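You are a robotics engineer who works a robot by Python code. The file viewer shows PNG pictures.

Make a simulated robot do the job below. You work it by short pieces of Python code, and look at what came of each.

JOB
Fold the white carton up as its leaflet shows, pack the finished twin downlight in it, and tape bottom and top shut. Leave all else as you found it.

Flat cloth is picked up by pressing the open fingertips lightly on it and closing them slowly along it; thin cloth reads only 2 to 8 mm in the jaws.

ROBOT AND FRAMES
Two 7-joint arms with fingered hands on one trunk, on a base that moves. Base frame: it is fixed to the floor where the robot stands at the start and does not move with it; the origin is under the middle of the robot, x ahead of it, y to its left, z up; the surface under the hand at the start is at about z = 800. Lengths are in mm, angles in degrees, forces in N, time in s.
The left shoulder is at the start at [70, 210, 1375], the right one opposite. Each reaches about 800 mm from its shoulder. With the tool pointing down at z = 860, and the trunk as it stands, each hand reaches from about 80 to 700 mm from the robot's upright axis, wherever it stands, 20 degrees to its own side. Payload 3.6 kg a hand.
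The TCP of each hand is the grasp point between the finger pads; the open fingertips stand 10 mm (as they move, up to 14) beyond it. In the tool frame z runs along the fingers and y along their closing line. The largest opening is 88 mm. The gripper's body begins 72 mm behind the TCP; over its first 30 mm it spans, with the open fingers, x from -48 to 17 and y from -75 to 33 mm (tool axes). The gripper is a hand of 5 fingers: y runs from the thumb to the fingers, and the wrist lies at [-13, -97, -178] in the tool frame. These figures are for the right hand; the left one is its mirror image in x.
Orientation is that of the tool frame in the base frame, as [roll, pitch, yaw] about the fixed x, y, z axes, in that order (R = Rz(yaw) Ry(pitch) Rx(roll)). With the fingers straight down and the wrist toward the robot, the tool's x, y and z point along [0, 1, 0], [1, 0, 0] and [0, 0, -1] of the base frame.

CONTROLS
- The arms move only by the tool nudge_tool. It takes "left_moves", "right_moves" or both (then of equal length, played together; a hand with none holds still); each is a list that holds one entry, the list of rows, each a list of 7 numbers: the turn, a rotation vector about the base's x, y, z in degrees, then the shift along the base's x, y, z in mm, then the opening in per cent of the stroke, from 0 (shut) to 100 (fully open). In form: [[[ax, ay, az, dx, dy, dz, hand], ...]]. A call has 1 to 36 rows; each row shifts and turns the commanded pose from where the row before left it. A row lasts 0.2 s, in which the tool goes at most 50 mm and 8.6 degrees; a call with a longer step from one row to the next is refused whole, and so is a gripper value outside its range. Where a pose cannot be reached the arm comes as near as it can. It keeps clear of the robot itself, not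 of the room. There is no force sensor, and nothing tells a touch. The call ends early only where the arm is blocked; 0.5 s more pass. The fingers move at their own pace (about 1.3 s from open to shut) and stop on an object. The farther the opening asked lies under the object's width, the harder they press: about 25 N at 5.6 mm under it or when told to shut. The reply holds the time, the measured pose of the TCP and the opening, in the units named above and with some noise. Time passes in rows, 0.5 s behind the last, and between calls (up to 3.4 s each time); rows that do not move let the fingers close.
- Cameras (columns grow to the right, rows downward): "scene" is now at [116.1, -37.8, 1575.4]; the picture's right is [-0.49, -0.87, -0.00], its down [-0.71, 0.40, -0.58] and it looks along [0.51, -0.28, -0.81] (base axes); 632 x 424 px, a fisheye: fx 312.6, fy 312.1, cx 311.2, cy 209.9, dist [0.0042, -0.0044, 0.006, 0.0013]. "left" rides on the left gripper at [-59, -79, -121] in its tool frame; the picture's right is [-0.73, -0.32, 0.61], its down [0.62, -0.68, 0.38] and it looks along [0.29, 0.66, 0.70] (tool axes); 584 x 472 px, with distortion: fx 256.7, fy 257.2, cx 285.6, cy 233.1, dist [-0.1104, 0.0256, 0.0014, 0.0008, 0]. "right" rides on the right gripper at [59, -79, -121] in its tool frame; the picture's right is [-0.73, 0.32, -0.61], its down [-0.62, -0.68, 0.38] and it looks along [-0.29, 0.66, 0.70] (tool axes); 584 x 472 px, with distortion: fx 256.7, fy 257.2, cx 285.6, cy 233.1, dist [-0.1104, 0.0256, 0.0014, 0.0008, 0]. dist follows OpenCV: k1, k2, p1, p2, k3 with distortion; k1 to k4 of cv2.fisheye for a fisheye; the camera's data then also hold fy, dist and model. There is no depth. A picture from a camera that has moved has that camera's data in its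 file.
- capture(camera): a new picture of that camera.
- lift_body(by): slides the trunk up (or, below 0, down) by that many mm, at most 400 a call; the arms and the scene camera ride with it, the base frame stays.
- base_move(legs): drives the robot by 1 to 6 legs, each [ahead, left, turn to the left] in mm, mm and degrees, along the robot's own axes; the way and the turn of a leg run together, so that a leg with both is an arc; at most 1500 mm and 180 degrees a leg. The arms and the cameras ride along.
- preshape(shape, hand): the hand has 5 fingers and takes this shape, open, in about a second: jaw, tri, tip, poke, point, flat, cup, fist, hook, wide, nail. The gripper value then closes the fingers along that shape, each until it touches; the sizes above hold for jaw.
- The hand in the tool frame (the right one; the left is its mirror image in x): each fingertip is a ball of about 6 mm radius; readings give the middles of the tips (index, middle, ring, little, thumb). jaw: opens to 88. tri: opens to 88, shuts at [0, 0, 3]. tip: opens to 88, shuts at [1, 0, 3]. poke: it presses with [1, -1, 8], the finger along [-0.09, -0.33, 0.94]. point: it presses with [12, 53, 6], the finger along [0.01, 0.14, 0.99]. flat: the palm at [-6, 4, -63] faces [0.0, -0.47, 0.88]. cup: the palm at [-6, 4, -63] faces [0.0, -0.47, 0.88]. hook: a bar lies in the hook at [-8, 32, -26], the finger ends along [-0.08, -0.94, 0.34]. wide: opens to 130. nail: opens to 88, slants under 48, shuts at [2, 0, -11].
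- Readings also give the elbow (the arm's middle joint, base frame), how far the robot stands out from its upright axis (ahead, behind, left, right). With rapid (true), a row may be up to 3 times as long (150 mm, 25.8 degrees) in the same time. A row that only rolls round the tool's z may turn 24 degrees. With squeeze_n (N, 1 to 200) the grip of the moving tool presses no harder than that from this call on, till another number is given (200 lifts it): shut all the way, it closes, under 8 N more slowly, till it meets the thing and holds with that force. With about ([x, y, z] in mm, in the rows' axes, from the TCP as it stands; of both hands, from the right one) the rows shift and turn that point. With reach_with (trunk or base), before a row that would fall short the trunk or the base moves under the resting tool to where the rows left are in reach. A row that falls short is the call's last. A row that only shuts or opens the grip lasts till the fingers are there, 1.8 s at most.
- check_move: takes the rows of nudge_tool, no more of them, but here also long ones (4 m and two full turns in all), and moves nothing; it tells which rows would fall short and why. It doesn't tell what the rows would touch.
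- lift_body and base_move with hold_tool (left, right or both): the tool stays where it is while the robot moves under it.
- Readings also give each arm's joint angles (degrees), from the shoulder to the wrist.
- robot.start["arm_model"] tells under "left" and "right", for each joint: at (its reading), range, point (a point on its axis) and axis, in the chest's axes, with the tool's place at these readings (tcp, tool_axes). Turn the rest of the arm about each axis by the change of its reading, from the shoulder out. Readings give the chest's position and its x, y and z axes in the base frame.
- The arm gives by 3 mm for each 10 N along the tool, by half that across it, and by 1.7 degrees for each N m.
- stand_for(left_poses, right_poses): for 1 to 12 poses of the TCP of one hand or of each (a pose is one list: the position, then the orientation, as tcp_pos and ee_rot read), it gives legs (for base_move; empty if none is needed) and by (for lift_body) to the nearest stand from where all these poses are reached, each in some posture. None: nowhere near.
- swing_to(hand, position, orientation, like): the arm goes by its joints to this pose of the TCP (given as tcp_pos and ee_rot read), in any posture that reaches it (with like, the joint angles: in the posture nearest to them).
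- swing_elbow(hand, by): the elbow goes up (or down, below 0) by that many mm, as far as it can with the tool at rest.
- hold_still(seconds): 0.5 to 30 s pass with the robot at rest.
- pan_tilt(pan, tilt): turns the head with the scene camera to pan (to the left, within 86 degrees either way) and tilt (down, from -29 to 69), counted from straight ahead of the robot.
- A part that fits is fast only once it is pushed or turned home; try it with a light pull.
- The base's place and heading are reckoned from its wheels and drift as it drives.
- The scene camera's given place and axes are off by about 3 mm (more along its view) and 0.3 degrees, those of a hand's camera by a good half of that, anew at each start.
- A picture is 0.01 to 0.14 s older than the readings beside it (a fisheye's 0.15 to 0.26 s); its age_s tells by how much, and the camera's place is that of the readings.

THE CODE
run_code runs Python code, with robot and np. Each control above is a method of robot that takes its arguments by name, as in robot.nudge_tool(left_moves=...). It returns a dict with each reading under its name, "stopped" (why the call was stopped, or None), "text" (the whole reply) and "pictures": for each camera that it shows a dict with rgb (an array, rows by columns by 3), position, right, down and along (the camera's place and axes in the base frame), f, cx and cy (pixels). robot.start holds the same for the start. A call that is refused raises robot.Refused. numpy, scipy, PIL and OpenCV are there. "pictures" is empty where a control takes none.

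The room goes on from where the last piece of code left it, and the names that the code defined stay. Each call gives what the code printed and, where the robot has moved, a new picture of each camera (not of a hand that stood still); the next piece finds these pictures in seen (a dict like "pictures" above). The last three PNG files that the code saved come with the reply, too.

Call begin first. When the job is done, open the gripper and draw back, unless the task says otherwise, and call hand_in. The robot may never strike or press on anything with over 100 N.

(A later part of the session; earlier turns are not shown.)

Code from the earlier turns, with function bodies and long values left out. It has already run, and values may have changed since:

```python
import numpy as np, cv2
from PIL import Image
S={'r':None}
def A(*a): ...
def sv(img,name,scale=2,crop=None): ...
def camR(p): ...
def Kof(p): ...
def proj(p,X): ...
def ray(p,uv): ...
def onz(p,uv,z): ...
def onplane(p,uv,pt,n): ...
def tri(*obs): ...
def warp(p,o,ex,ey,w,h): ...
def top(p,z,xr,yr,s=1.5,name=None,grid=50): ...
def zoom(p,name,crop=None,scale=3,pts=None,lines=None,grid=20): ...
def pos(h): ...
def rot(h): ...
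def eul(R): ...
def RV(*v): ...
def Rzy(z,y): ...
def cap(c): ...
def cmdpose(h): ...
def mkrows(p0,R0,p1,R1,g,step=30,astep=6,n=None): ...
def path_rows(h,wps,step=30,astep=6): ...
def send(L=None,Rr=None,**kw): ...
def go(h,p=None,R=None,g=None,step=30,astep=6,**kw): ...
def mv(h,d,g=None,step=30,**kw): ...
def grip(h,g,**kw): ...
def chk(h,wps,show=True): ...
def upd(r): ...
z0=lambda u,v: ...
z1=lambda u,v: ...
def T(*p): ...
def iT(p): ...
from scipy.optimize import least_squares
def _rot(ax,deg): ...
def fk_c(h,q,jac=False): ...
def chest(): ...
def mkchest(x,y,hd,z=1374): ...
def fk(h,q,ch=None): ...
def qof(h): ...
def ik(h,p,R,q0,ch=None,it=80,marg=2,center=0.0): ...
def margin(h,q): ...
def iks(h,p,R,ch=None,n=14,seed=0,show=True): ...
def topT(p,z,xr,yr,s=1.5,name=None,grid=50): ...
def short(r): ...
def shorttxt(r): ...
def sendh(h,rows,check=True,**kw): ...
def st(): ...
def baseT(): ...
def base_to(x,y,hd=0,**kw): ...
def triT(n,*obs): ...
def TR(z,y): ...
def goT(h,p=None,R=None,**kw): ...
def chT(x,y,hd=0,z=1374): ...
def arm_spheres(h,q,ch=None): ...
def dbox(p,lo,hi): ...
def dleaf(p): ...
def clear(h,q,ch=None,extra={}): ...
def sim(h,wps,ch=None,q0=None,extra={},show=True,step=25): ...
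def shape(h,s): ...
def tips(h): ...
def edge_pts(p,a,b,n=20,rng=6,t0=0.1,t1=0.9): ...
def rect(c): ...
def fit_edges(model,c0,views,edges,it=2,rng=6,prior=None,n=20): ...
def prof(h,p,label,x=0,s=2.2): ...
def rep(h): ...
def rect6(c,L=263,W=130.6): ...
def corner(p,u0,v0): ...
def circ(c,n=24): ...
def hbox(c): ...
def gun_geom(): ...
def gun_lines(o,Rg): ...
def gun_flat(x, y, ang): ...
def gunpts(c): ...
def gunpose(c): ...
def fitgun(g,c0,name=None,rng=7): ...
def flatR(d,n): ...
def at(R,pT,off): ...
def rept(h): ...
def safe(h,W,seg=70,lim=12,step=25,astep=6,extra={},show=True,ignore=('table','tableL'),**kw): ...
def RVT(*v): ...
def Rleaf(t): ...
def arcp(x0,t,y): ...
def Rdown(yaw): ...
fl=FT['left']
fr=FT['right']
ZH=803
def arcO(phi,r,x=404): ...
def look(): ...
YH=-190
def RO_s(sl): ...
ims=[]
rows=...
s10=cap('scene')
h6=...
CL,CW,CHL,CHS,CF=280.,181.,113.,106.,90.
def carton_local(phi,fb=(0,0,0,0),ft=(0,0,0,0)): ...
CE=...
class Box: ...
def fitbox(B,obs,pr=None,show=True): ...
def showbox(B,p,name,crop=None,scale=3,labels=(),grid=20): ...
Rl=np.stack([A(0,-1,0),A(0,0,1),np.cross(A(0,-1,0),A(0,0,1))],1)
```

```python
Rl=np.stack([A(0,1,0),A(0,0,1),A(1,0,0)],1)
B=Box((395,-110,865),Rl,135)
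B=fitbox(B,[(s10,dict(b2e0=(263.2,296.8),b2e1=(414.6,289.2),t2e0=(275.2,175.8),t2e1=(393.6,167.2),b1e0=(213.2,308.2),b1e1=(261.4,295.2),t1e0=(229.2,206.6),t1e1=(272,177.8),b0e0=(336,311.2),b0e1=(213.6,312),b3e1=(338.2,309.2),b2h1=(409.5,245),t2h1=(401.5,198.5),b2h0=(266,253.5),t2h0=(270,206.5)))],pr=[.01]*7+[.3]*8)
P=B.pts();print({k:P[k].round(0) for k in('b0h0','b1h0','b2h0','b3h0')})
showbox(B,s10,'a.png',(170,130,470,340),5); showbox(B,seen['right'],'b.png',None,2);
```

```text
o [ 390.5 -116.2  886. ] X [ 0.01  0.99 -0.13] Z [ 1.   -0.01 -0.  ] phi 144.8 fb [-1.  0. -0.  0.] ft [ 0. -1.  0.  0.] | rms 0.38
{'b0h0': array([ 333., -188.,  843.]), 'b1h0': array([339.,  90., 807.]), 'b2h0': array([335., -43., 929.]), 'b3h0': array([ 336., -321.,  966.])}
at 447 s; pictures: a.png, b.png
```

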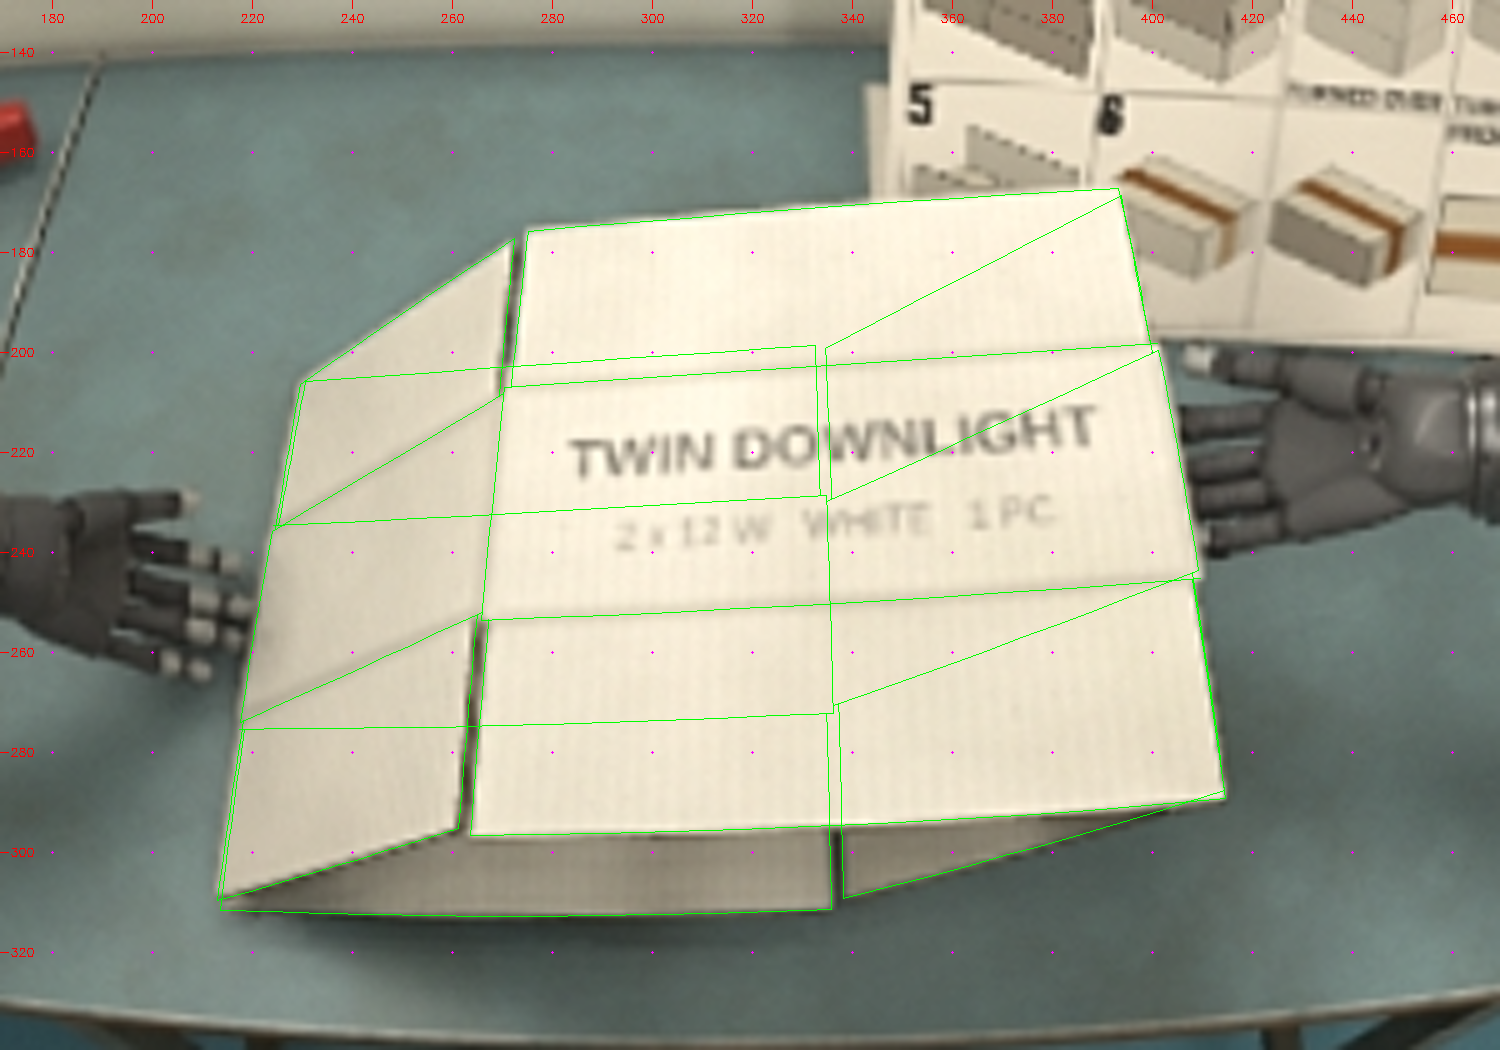

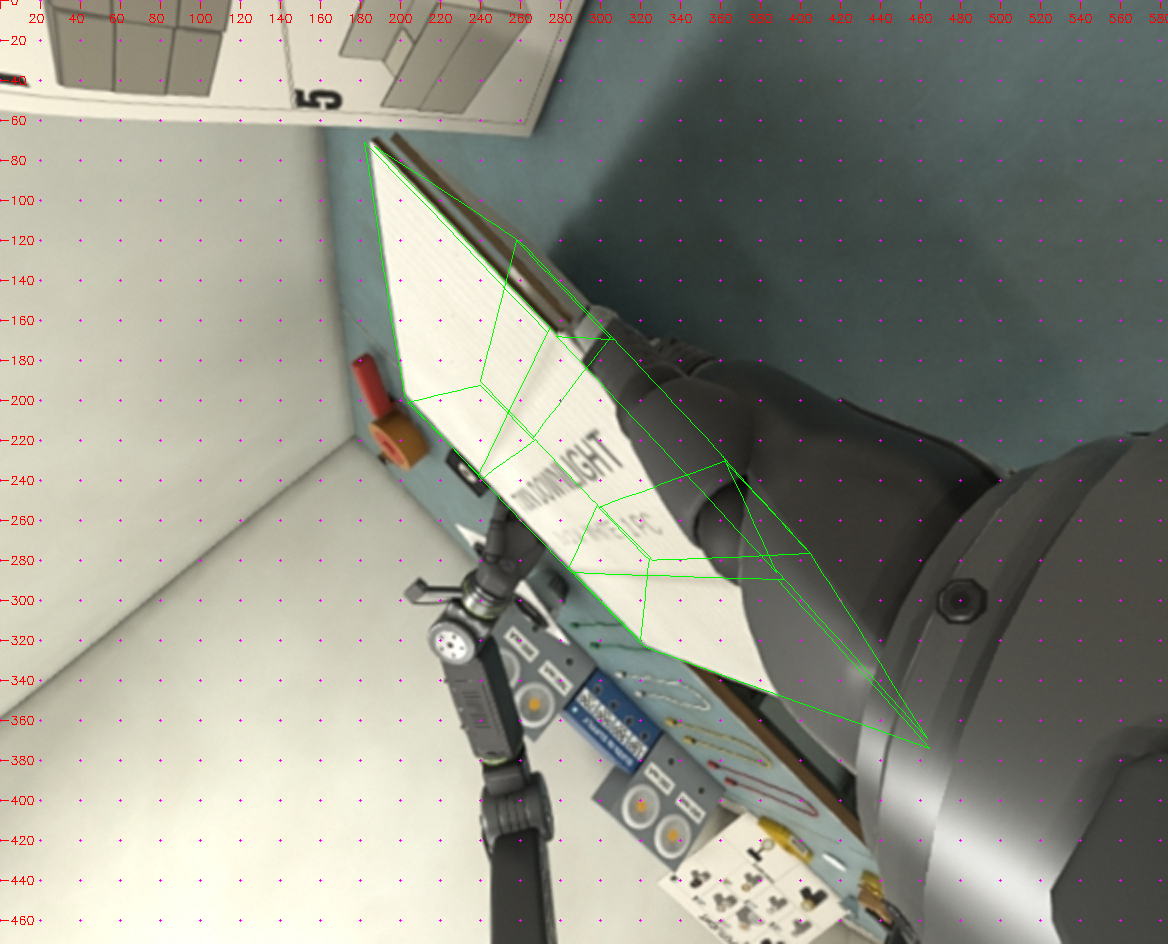

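```python
def arcB(phi,r=140,x=400):
    a=np.radians(phi);return (x,YH-r*np.cos(a)-8*np.sin(a),ZH+r*np.sin(a)-8*np.cos(a))
ims=[]
rows=path_rows('right',[(T(*at(RO_s(sl),arcB(p),fr)),RO_s(sl)) for p,sl in [(50,45),(57,45),(66,46),(75,48)]],step=6,astep=2)
sendh('right',rows); look()
s10=cap('scene'); zoom(s10,'b.png',(170,130,470,340),5)
```

```text
R [[399.9, -234.1, 936.4], [379.0, -234.9, 938.7]] L [[399.4, 94.9, 807.6], [380.9, 99.0, 807.6]] [-8.5, 88.7, -16.7] [9.4, 87.9, -16.4]
at 451 s; pictures: scene, right, b.png
```

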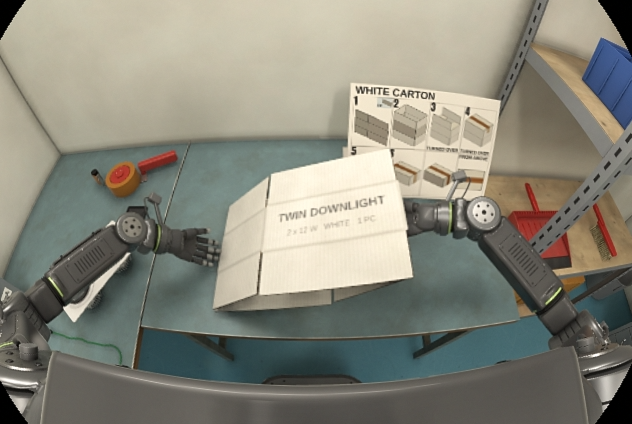

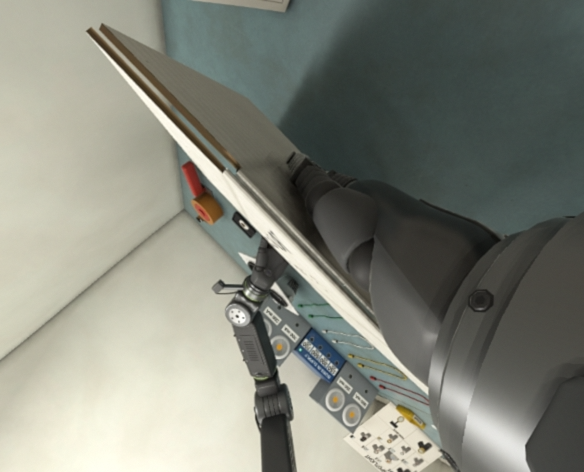

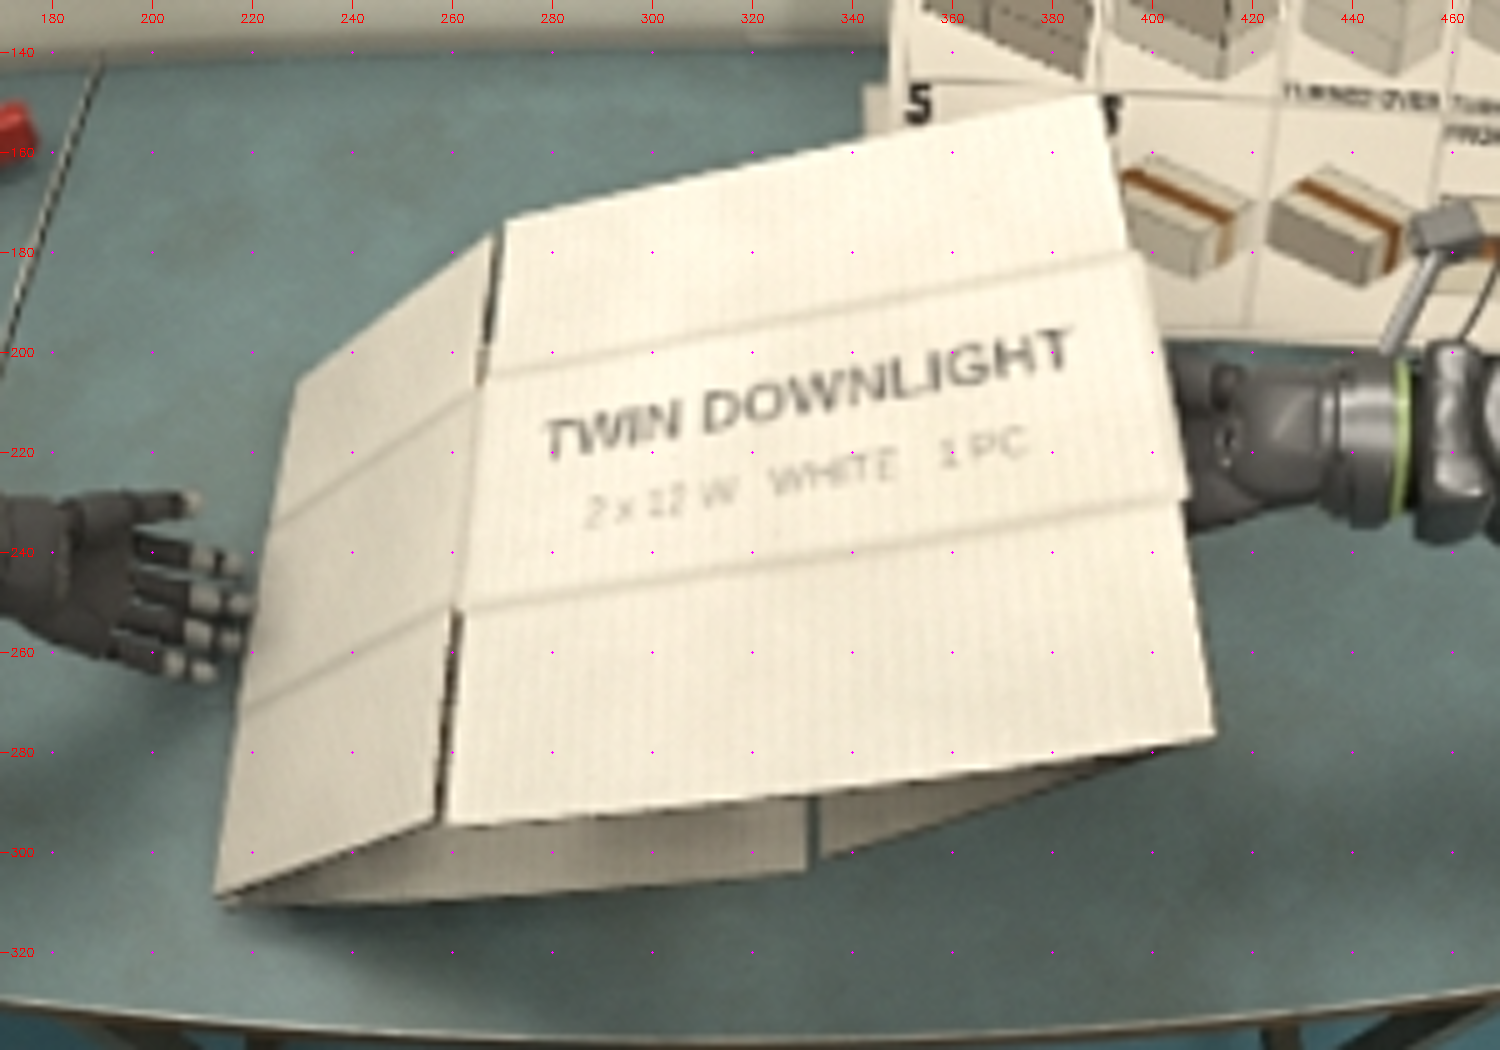

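```python
def zp(crop,scale): return lambda x,y:((x+.5)/scale-.5+crop[0],(y+.5)/scale-.5+crop[1])
z=zp((170,130),5)
B=fitbox(B,[(s10,dict(b2e0=z(447,827),b2e1=z(1216,735),t2e0=z(507,219),t2e1=z(1095,96),b1e0=z(215,893),b1e1=z(437,820),t1e0=z(298,383),t1e1=z(492,234),b0e0=z(806,869),b3e1=z(820,858),b2h1=z(1190,497),t2h1=z(1140,252)))],pr=[.01]*7+[.3]*8)
P=B.pts();print({k:P[k].round(0) for k in('b0h0','b1h0','b2h0','b3h0')}); st(); print(tips('right'))
```

```text
o [ 391.7 -105.5  913. ] X [ 0.01  0.95 -0.31] Z [ 1.   -0.01  0.  ] phi 152.8 fb [-1. -0. -0. -0.] ft [ 0. -1. -0.  0.] | rms 0.38
{'b0h0': array([ 335., -175.,  892.]), 'b1h0': array([340.,  91., 805.]), 'b2h0': array([336., -36., 934.]), 'b3h0': array([ 338., -302., 1021.])}
left T [383.3  68.1 891.9] z [ 0.04 -0.99 -0.11] y [ 0.29  0.12 -0.95] open 0.0 flat q [ 21  59 -49  92 110 -45  79] elbT [  86.  326. 1120.]
right T [ 389.7 -248.8 1025.3] z [0.13 0.93 0.36] y [ 0.23  0.32 -0.92] open 0.2 flat q [ 10  49 -28 105 117 -47  93] elbT [  68. -568. 1074.]
baseT [ -62.9  -132.54] hd 0.1 chest z 1276.7 t 450.6
[[ 416.04 -244.29  944.6 ]
 [ 399.94 -234.11  936.44]
 [ 379.02 -234.94  938.68]
 [ 356.68 -247.95  948.4 ]
 [ 428.64 -277.05  972.3 ]]
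at 451 s; pictures: none, as the robot has not moved
```

```python
rows=path_rows('right',[(T(*at(RO_s(45),(400,-290,880),fr)),RO_s(45)),(T(*at(RO_s(42),(400,-335,835),fr)),RO_s(42)),(T(*at(RO_s(40),(400,-362,812),fr)),RO_s(40)),(T(*at(RO_s(35),(400,-395,812),fr)),RO_s(35))],step=9,astep=2)
sendh('right',rows); upd(robot.hold_still(seconds=1))
s10=cap('scene'); zoom(s10,'b.png',(170,130,470,340),5); r6=cap('right')
```

```text
at 457 s; pictures: scene, right, b.png
```

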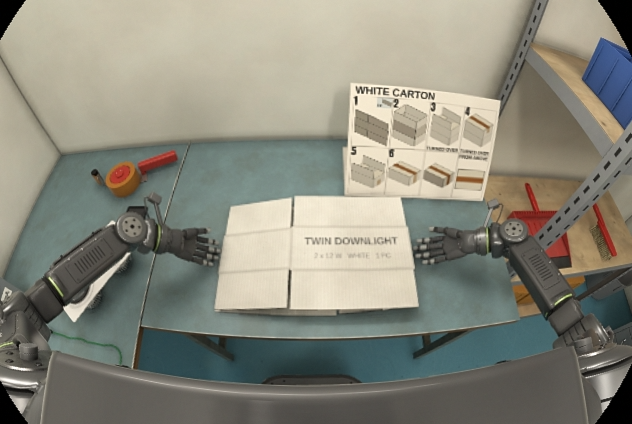

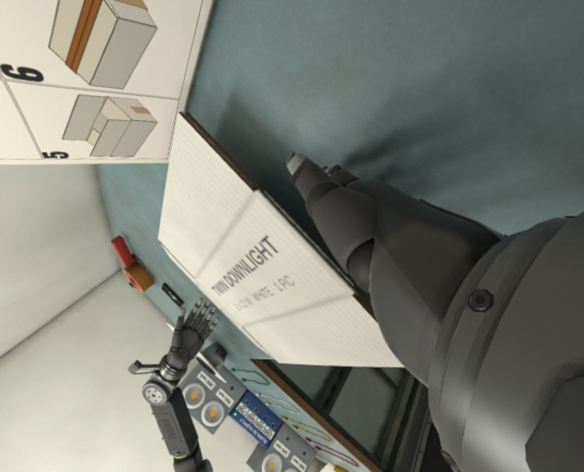

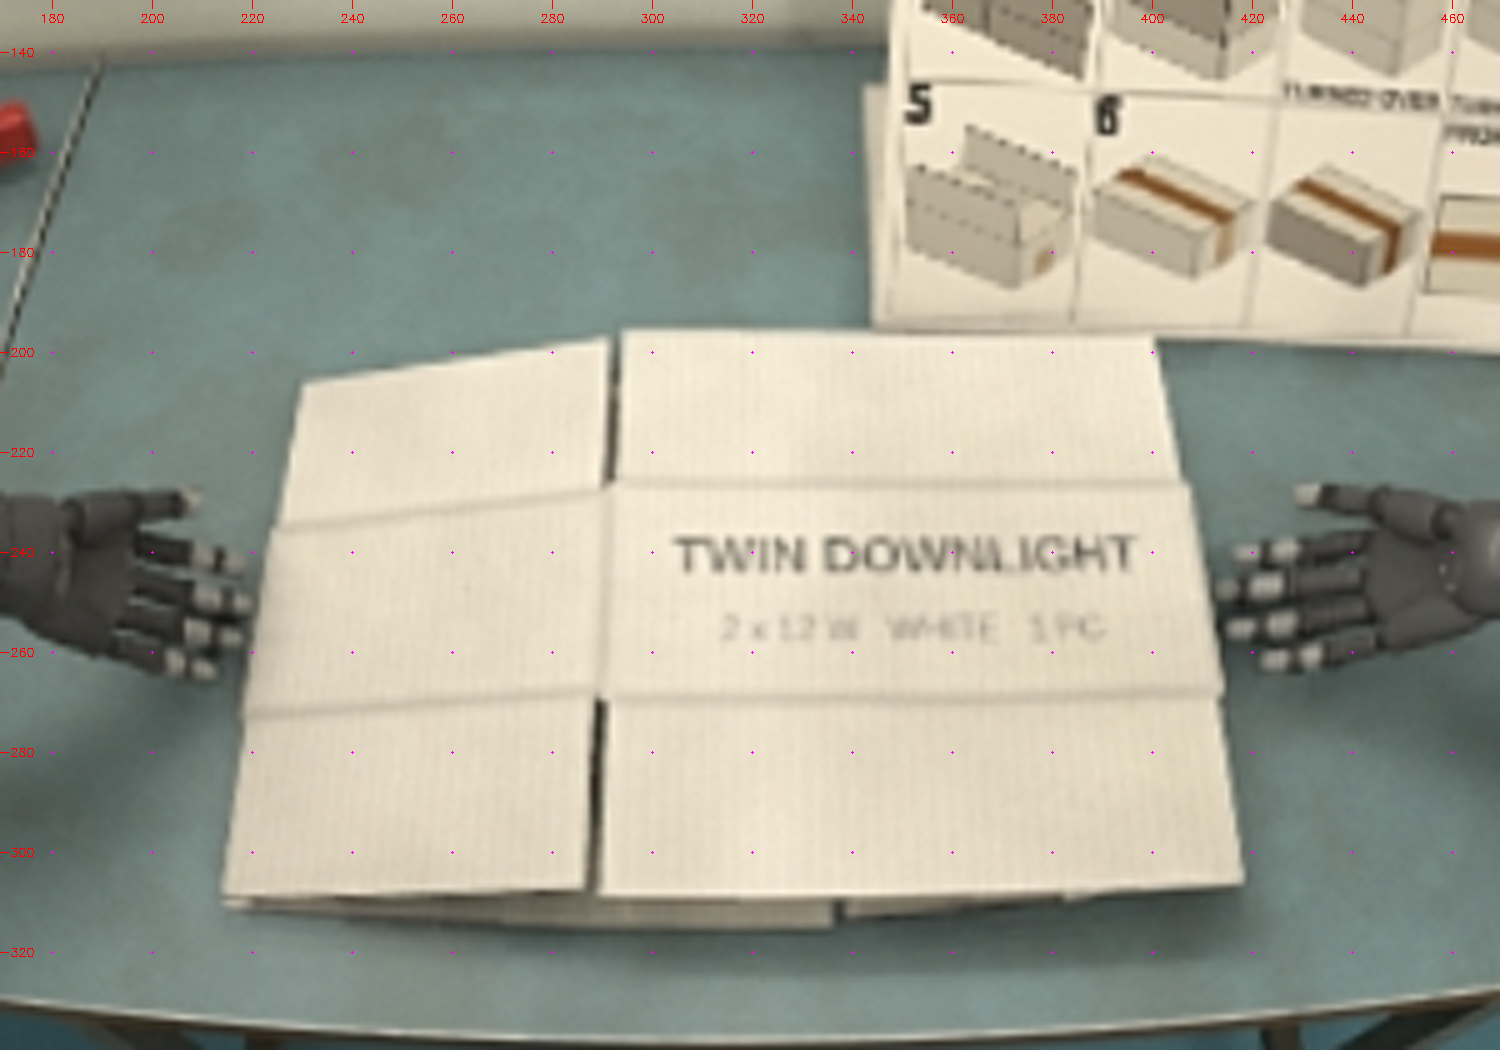

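```python
B=fitbox(B,[(s10,dict(b2e0=z(601,895),b2e1=z(1243,882),t2e0=z(623,330),t2e1=z(1154,337),b1e0=z(222,895),b1e1=z(586,888),t1e0=z(303,385),t1e1=z(608,339),b0e0=z(832,926),b3e1=z(845,917),b2h1=z(1224,692),t2h1=z(1189,484)))],pr=[.01]*7+[.3]*8)
P=B.pts();print({k:P[k].round(0) for k in('b0h0','b1h0','b2h0','b3h0')})
def Rover(beta,gam=60,sg=1):
    b=np.radians(beta);g=np.radians(gam)
    return flatR(np.cos(g)*A(1,0,0)+np.sin(g)*A(0,-sg*np.sin(b),-np.cos(b)),[0,sg*np.cos(b),-np.sin(b)])
DT=A(0,0.883,0.47);NT=A(0,-0.47,0.883)
cr=A(-12,88,-17)-32*DT+7*NT
YH=-192
def fold(phi,r=183,x=392): a=np.radians(phi);return (x,YH-r*np.cos(a),ZH+r*np.sin(a))
def Wopen(phi,r=183): R=Rover(0.4*phi+3);return (at(R,fold(phi,r),cr),R)
R=Rover(8);print(np.round(iT((np.array(S['r']['right_fingertips'])-cr)@R.T)+fold(12),1))
W=[(at(R,(392,-395,900),cr),R),(at(R,(392,-395,842),cr),R)]+[Wopen(p) for p in(12,30,50,70,90,105,118)]
res=sim('right',W)
```

```text
o [ 392.1 -138.9  827.4] X [0.01 1.   0.  ] Z [ 1.   -0.01 -0.01] phi 165.9 fb [-1. -0.  0. -0.] ft [ 0. -1. -1.  0.] | rms 0.26
{'b0h0': array([ 335., -191.,  806.]), 'b1h0': array([340.,  89., 806.]), 'b2h0': array([336., -86., 850.]), 'b3h0': array([ 338., -366.,  849.])}
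[[ 423.7 -380.   832.2]
 [ 410.7 -378.7  815.1]
 [ 390.6 -381.2  812.4]
 [ 365.  -381.3  822.5]
 [ 424.2 -373.4  877.6]]
[ 384 -341  931] q [ 12  63 -36 119  50 -52 126] err 0.0 m 24 elb [  58 -607 1129] clr (55, 'table', 'hand')
[ 384 -341  873] q [  9  58 -40 110  46 -46 122] err 0.0 m 28 elb [  55 -592 1103] clr (56, 'table', 'hand')
[ 384 -317  873] q [ 10  54 -40 111  42 -49 125] err 0.0 m 32 elb [  60 -580 1089] clr (55, 'table', 'hand')
[ 384 -293  919] q [ 16  52 -41 121  35 -67 131] err 0.0 m 14 elb [  81 -571 1085] clr (72, 'table', 'hand')
[ 384 -249  959] q [ 46  51 -70 126  35 -79 149] err 0.0 m 2 elb [ 165 -562 1134] clr (124, 'table', 'hand')
[ 384 -192  983] q [  83   37 -106  123   47  -79  170] err 5.9 m 2 elb [ 263 -502 1237] clr (120, 'post', 'upper')
[ 384 -129  985] q [  93   18 -113  112   61  -79  170] err 23.8 m 2 elb [ 303 -412 1279] clr (153, 'post', 'upper')
[384 -82 972] q [  96    1 -118   99   71  -79  170] err 26.4 m 2 elb [ 309 -323 1298] clr (187, 'table', 'hand')
[384 -45 951] q [  97  -13 -124   85   79  -79  170] err 24.5 m 2 elb [ 295 -247 1295] clr (170, 'table', 'hand')
at 457 s; pictures: none, as the robot has not moved
```

```python
def Wopen(phi,r=183):
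    R=Rover(min(0.4*phi+3,27),np.interp(phi,[12,70,118],[58,42,35]));return (at(R,fold(phi,r),cr),R)
R=Wopen(12)[1]
W=[(at(R,(392,-395,900),cr),R),(at(R,(392,-395,845),cr),R)]+[Wopen(p) for p in(14,30,50,70,90,105,120)]
res=sim('right',W)
R=Wopen(100)[1];print(np.round(iT((np.array(S['r']['right_fingertips'])-cr)@R.T)+fold(100),1), fold(100))
RQ2=flatR([0.25,-0.68,-0.69],[0,-1,0.9]); res=sim('left',[(at(RQ2,(402,96,807),fl),RQ2)]); print(np.round(iT((np.array(S['r']['left_fingertips'])-fl)@RQ2.T)+A(402,96,807),1))
```

```text
[ 382 -341  931] q [ 10  63 -35 119  48 -50 126] err 0.0 m 24 elb [  53 -608 1129] clr (55, 'table', 'hand')
[ 382 -341  876] q [  8  58 -38 111  44 -44 122] err 0.0 m 27 elb [  49 -593 1103] clr (58, 'table', 'hand')
[ 382 -315  878] q [  8  54 -39 113  38 -48 126] err 0.0 m 31 elb [  53 -580 1087] clr (59, 'table', 'hand')
[ 379 -293  918] q [ 10  52 -39 123  28 -60 131] err 0.0 m 21 elb [  61 -575 1082] clr (82, 'table', 'hand')
[ 375 -250  957] q [ 16  45 -44 131  16 -77 131] err 0.0 m 4 elb [  87 -544 1059] clr (119, 'table', 'hand')
[ 372 -195  983] q [  71   43 -105  132   17  -79  170] err 0.1 m 2 elb [ 230 -532 1193] clr (120, 'post', 'upper')
[ 370 -133  993] q [  72   34 -103  128   18  -79  170] err 15.6 m 2 elb [ 257 -491 1185] clr (127, 'post', 'upper')
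[369 -86 986] q [  69   26 -103  122   15  -79  170] err 22.7 m 2 elb [ 270 -452 1169] clr (161, 'post', 'upper')
[368 -42 967] q [  65   18 -103  114   11  -79  170] err 24.7 m 2 elb [ 273 -410 1144] clr (152, 'table', 'hand')
[[ 425.2 -165.8  989.2]
 [ 419.5 -171.8  969.3]
 [ 402.1 -178.4  960.9]
 [ 374.5 -180.   961.2]
 [ 408.1 -146.2 1027.1]] (392, np.float64(-160.22238348695174), np.float64(983.219818801234))
[392 104 896] q [ 17  49 -38  68 136 -65  58] err 0.0 m 16 elb [  84  298 1076] clr (33, 'table', 'hand')
[[416.9 105.1 815.8]
 [401.4  94.5 806.1]
 [382.   97.1 807.5]
 [358.1 108.4 819.1]
 [430.9 134.2 847.1]]
at 457 s; pictures: none, as the robot has not moved
```

```python
def Wopen(phi,r=183):
    R=Rover(min(0.4*phi+3,25),np.interp(phi,[12,70,118],[55,35,30]));return (at(R,fold(phi,r),cr),R)
R=Wopen(12)[1]
W=[(at(R,(392,-395,845),cr),R)]+[Wopen(p) for p in(30,50,70,90,105,120)]
for bx,by,bz in [(-63,-20,1280),(-63,-20,1360),(-120,-20,1300)]:
    ch=chT(bx,by,0,bz);print(bx,by,bz)
    q,e=ik('right',T(*W[0][0]),W[0][1],(8,58,-38,111,44,-44,122),ch)
    res=sim('right',W,ch=ch,q0=q)
    q,e=ik('left',T(*at(RQ2,(402,96,807),fl)),RQ2,qof('left'),ch);print('left',q.round(),round(e,1),clear('left',q,ch)[:2])
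```

```text
-63 -20 1280
[ 380 -341  876] q [  5  72 -41 101  73 -24  97] err 0.0 m 43 elb [  37 -515 1173] clr (56, 'table', 'hand')
[ 376 -293  917] q [  0  73 -34 117  38 -33 126] err 0.0 m 27 elb [  28 -516 1174] clr (71, 'table', 'hand')
[ 372 -251  955] q [ -1  69 -31 129  21 -48 132] err 0.0 m 15 elb [  29 -508 1155] clr (117, 'table', 'hand')
[ 368 -197  983] q [  2  60 -34 136  11 -58 130] err 0.0 m 8 elb [  36 -486 1115] clr (155, 'table', 'hand')
[ 367 -134  993] q [  8  47 -41 137   4 -69 127] err 0.0 m 7 elb [  57 -440 1063] clr (176, 'table', 'hand')
[366 -87 986] q [ 10  38 -47 135  -4 -73 125] err 0.0 m 8 elb [  69 -399 1032] clr (175, 'table', 'hand')
[365 -43 967] q [ 10  30 -52 129 -12 -72 125] err 0.0 m 8 elb [  72 -360 1011] clr (156, 'table', 'hand')
left [ 16.  43. -44.  81. 128. -48.  67.] 0.0 [(33, 'table', 'hand'), (79, 'tableL', 'hand')]
-63 -20 1360
[ 380 -341  876] q [ 11  63 -52  85  82 -17  82] err 0.0 m 59 elb [  54 -490 1206] clr (56, 'table', 'hand')
[ 376 -293  917] q [  0  62 -38 104  34 -27 120] err 0.0 m 40 elb [  27 -490 1199] clr (71, 'table', 'hand')
[ 372 -251  955] q [ -6  57 -31 117  13 -41 126] err 0.0 m 27 elb [  12 -478 1180] clr (117, 'table', 'hand')
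[ 368 -197  983] q [ -6  50 -32 123   2 -47 125] err 0.0 m 21 elb [   7 -455 1152] clr (155, 'table', 'hand')
[ 367 -134  993] q [ -3  40 -38 125  -5 -55 123] err 0.0 m 19 elb [  16 -413 1114] clr (176, 'table', 'hand')
[366 -87 986] q [ -1  32 -42 122 -13 -57 122] err 0.0 m 20 elb [  21 -374 1089] clr (175, 'table', 'hand')
[365 -43 967] q [ -1  24 -46 116 -20 -56 123] err 0.0 m 25 elb [  22 -335 1072] clr (156, 'table', 'hand')
left [ 18.  32. -43.  57. 130. -57.  52.] 0.0 [(33, 'table', 'hand'), (79, 'tableL', 'hand')]
-120 -20 1300
[ 380 -341  876] q [ 17  61 -43  86  78 -31  86] err 0.0 m 50 elb [  15 -488 1149] clr (56, 'table', 'hand')
[ 376 -293  917] q [ 14  63 -42 104  46 -35 114] err 0.0 m 40 elb [   7 -493 1155] clr (71, 'table', 'hand')
[ 372 -251  955] q [ 13  60 -39 116  27 -47 123] err 0.0 m 28 elb [   7 -486 1143] clr (117, 'table', 'hand')
[ 368 -197  983] q [ 13  54 -40 123  15 -54 125] err 0.0 m 21 elb [  15 -467 1117] clr (155, 'table', 'hand')
[ 367 -134  993] q [ 17  44 -44 125   8 -63 125] err 0.0 m 18 elb [  35 -427 1082] clr (176, 'table', 'hand')
[366 -87 986] q [ 18  36 -48 122   0 -66 125] err 0.0 m 15 elb [  46 -390 1057] clr (175, 'table', 'hand')
[365 -43 967] q [ 18  28 -52 117  -7 -65 126] err 0.0 m 15 elb [  50 -353 1038] clr (156, 'table', 'hand')
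left [ 26.  33. -44.  60. 127. -57.  62.] 0.0 [(33, 'table', 'hand'), (79, 'tableL', 'hand')]
at 457 s; pictures: none, as the robot has not moved
```

```python
mv('left',T(0,8,60)); mv('right',T(0,-10,60))
upd(robot.lift_body(by=60)); base_to(-80,-30,0)
R=Wopen(12)[1]
safe('right',[(at(R,(392,-400,920),cr),R)],seg=100)
safe('left',[(at(RQ2,(402,115,850),fl),RQ2)],seg=100)
upd(robot.pan_tilt(pan=-8,tilt=55))
s10=cap('scene'); l9=cap('left'); r6=cap('right'); st()
showbox(B,s10,'a.png',(170,130,470,340),5); topT(l9,806,(240,560),(-160,140),3,'b.png',grid=20)
```

```text
right [ 380.4 -346.4  951. ] q [  1  68 -29 102  71 -33  97] elb [  13. -522. 1214.] [(133, 'table', 'hand'), (207, 'post', 'hand')]
left [393.3 123.7 938.7] q [ 19  41 -42  71 130 -56  62] elb [  83.  367. 1111.] [(76, 'table', 'hand'), (117, 'tableL', 'hand')]
left T [393.4 123.8 938.7] z [ 0.11 -0.95  0.29] y [ 0.23 -0.26 -0.94] open 0.0 flat q [ 19  41 -42  71 130 -56  62] elbT [  83.  367. 1111.]
right T [ 379.9 -346.4  951. ] z [ 0.27  0.82 -0.5 ] y [ 0.5  -0.56 -0.65] open 80.5 flat q [  1  69 -29 102  70 -33  97] elbT [  14. -518. 1213.]
baseT [-86.44 -28.05] hd 0.1 chest z 1336.3 t 469.1
at 469 s; pictures: scene, right, left, a.png, b.png
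```

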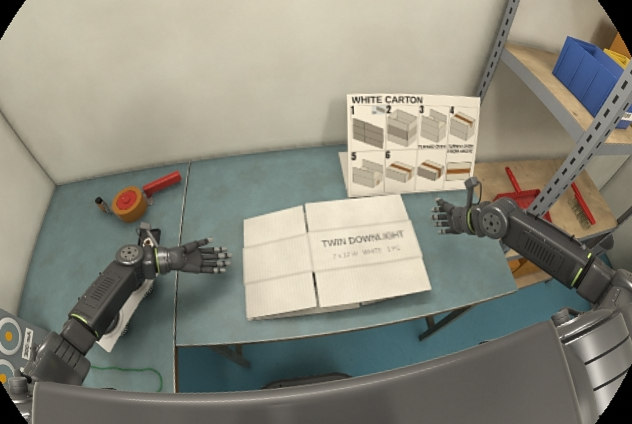

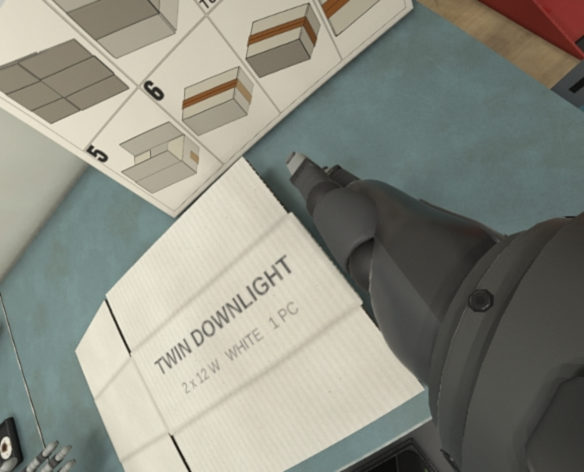

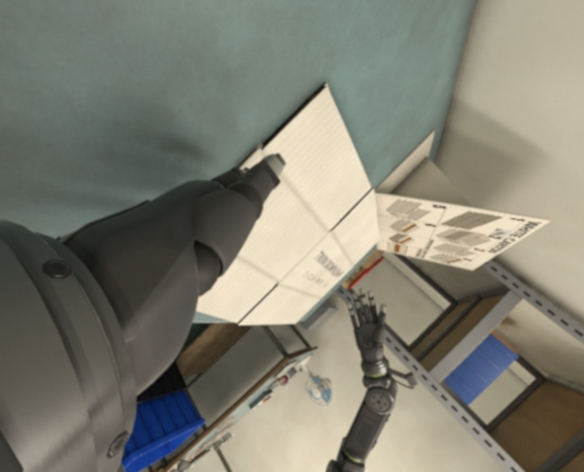

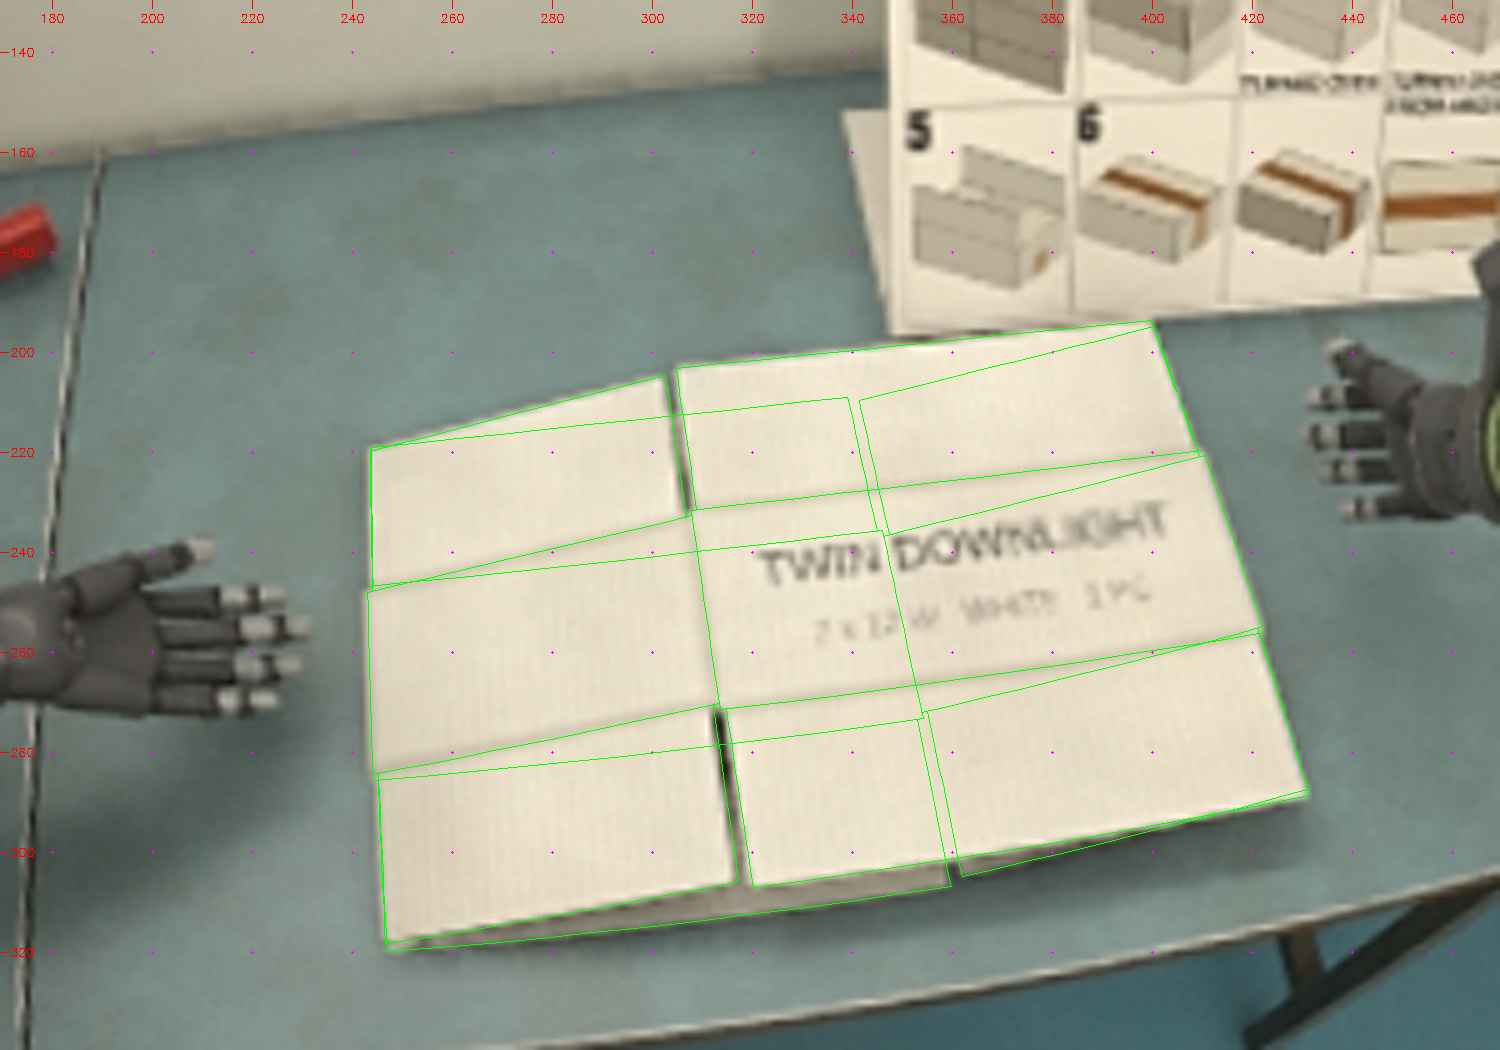

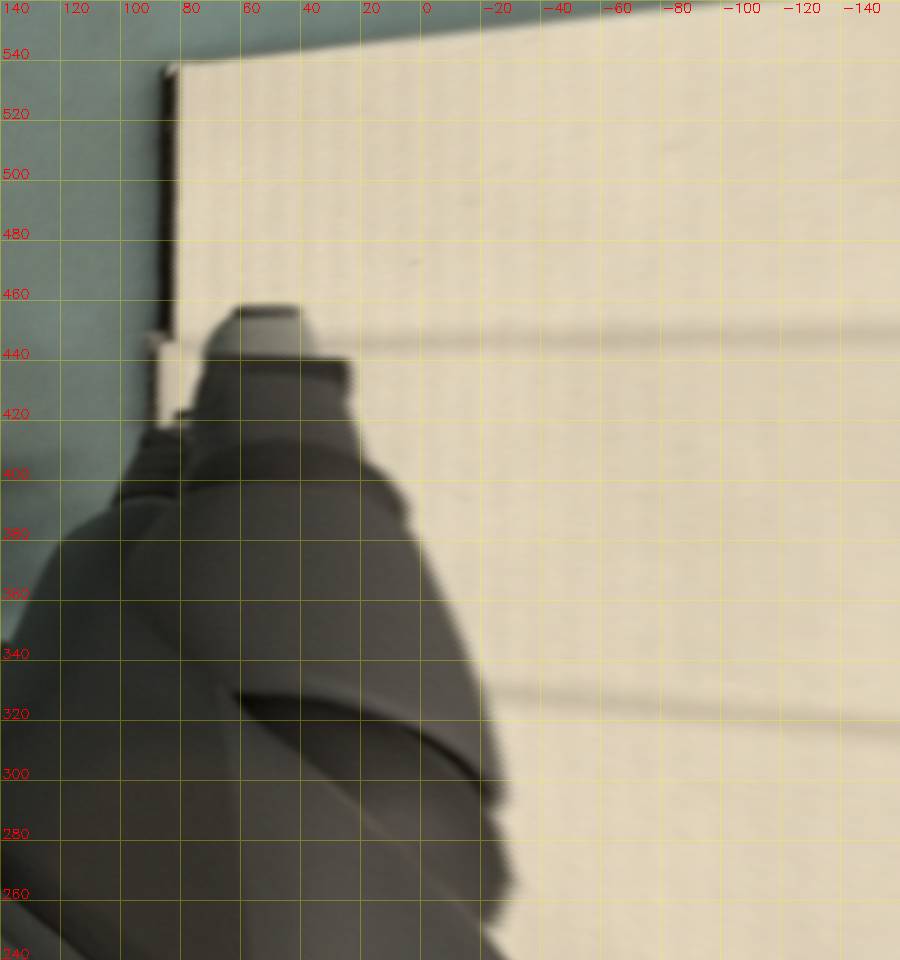

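```python
goT('left',at(RQ2,(402,104,815),fl),RQ2,step=10); goT('left',at(RQ2,(402,97,807),fl),RQ2,step=4); print(tips('left')[1:3])
goT('right',at(R,(392,-390,848),cr),R,step=12); print(tips('right')[1:3])
def openpath(ph,r=181):
    rows=path_rows('right',[(T(*Wopen(p,r)[0]),Wopen(p,r)[1]) for p in ph],step=6,astep=2); sendh('right',rows)
ims=[]
openpath([14,20,26,32],179); look()
openpath([38,44,50],180); look()
s10=cap('scene'); zoom(s10,'a.png',(170,130,470,340),5)
```

```text
[[401.17  93.27 809.85]
 [381.47  98.5  808.  ]]
[[ 413.61 -397.05  823.77]
 [ 393.9  -399.71  819.21]]
R [[417.1, -357.2, 880.0], [397.2, -358.1, 873.7]] L [[400.4, 98.7, 807.3], [381.3, 97.9, 808.1]] [-9.0, 89.5, -16.1] [8.6, 87.6, -19.1]
R [[419.0, -321.2, 924.4], [400.5, -324.7, 917.7]] L [[400.5, 95.1, 807.3], [381.1, 99.1, 808.0]] [-9.0, 89.5, -16.1] [9.1, 88.7, -14.5]
at 479 s; pictures: scene, right, left, a.png
```

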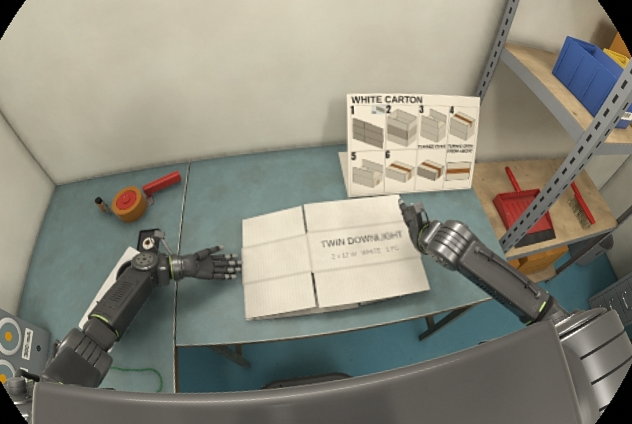

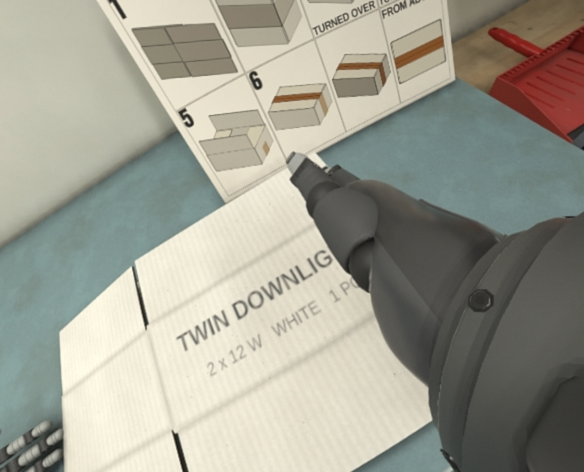

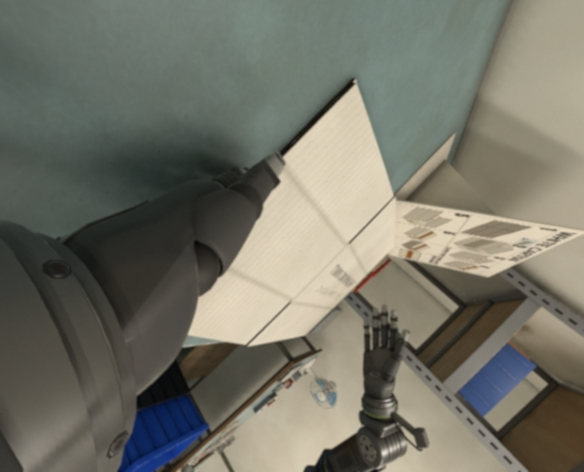

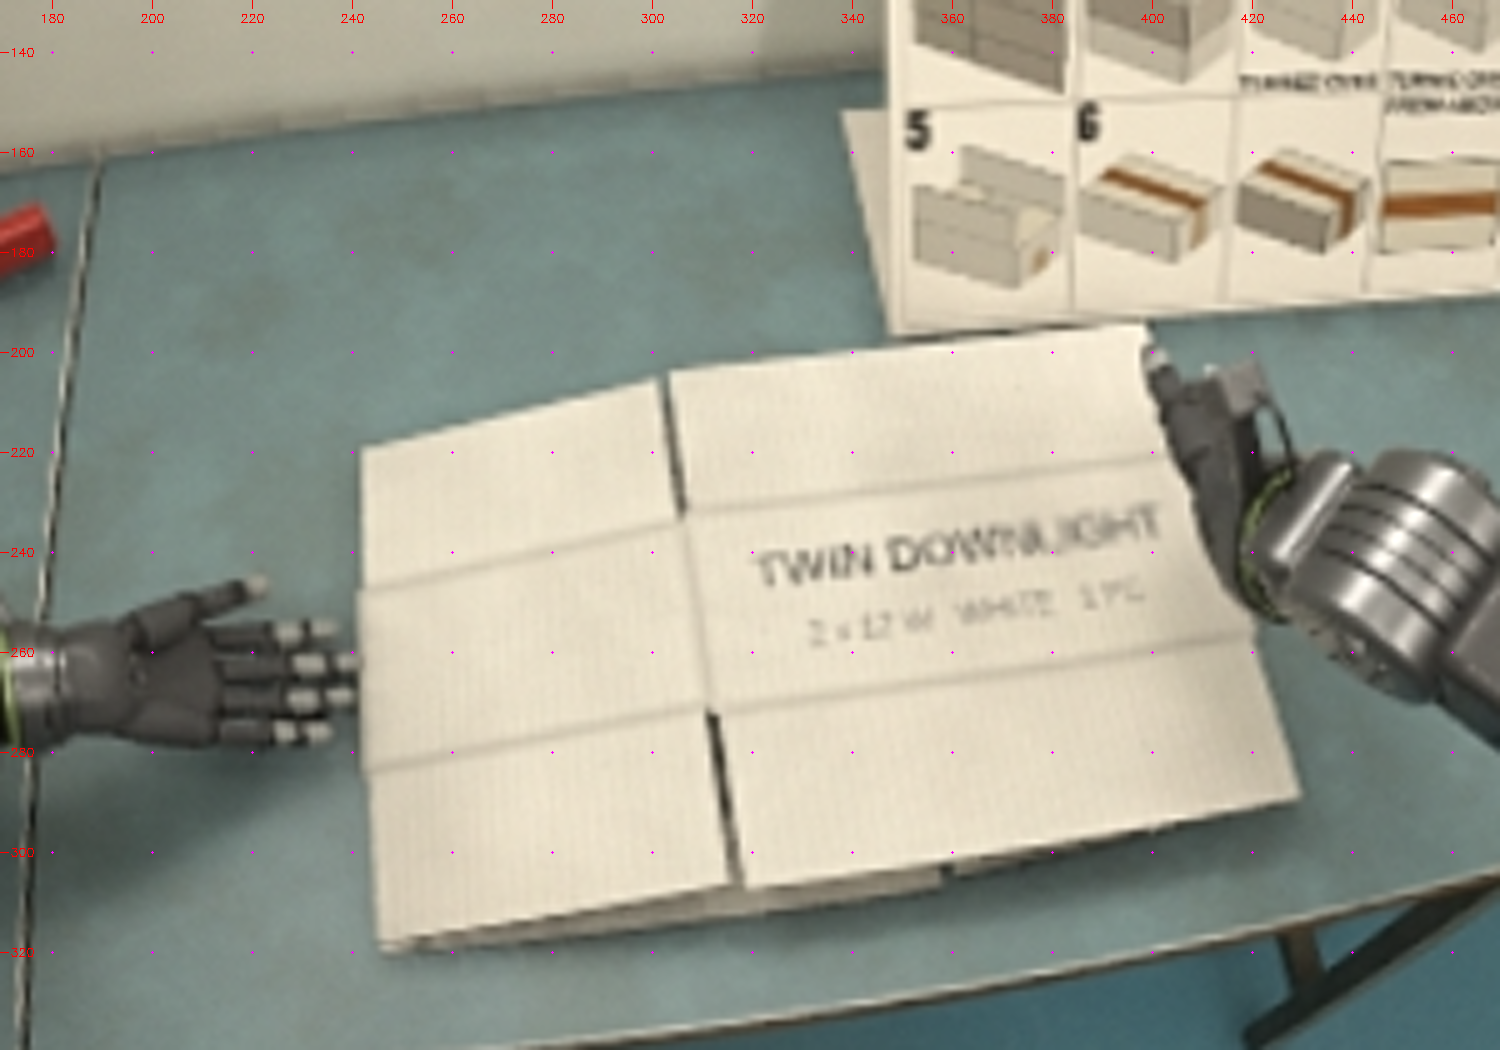

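```python
def Wopen(phi,lead=10):
    R=Rover(np.interp(phi,[12,25,60,120],[0,3,22,25]),np.interp(phi,[12,70,118],[55,35,30]));return (at(R,A(*fold(phi,181))+A(0,lead,0),cr),R)
R=Wopen(12)[1]
safe('right',[(at(R,(392,-395,920),cr),R)],seg=100); goT('right',at(R,(392,-385,846),cr),R,step=12); print(tips('right')[1:3])
def openpath(ph,lead=10,step=6):
    rows=path_rows('right',[(T(*Wopen(p,lead)[0]),Wopen(p,lead)[1]) for p in ph],step=step,astep=2); sendh('right',rows)
ims=[]
openpath([14],11,4); look()
openpath([18,22],11); look()
openpath([26,30],11); look()
s10=cap('scene'); zoom(s10,'a.png',(170,130,470,340),5)
```

```text
right [ 381.  -345.9  957.6] q [  0  68 -28  99  88 -30  84] elb [  15. -519. 1215.] [(132, 'table', 'hand'), (189, 'post', 'hand')]
[[ 412.41 -390.95  819.86]
 [ 392.61 -391.28  816.72]]
R [[414.4, -364.8, 822.8], [394.6, -365.2, 819.5]] L [[401.4, 98.0, 807.0], [381.8, 99.0, 809.5]] [-9.0, 89.5, -16.1] [9.0, 89.2, -18.5]
R [[413.2, -358.1, 847.9], [393.6, -358.1, 842.9]] L [[403.1, 98.2, 807.1], [383.2, 101.1, 809.4]] [-9.0, 88.7, -16.7] [8.6, 88.8, -15.4]
R [[417.3, -348.5, 871.9], [398.6, -349.8, 864.2]] L [[401.6, 98.1, 806.8], [382.9, 100.5, 809.9]] [-9.0, 88.7, -16.7] [9.8, 89.1, -16.2]
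at 489 s; pictures: scene, right, a.png
```

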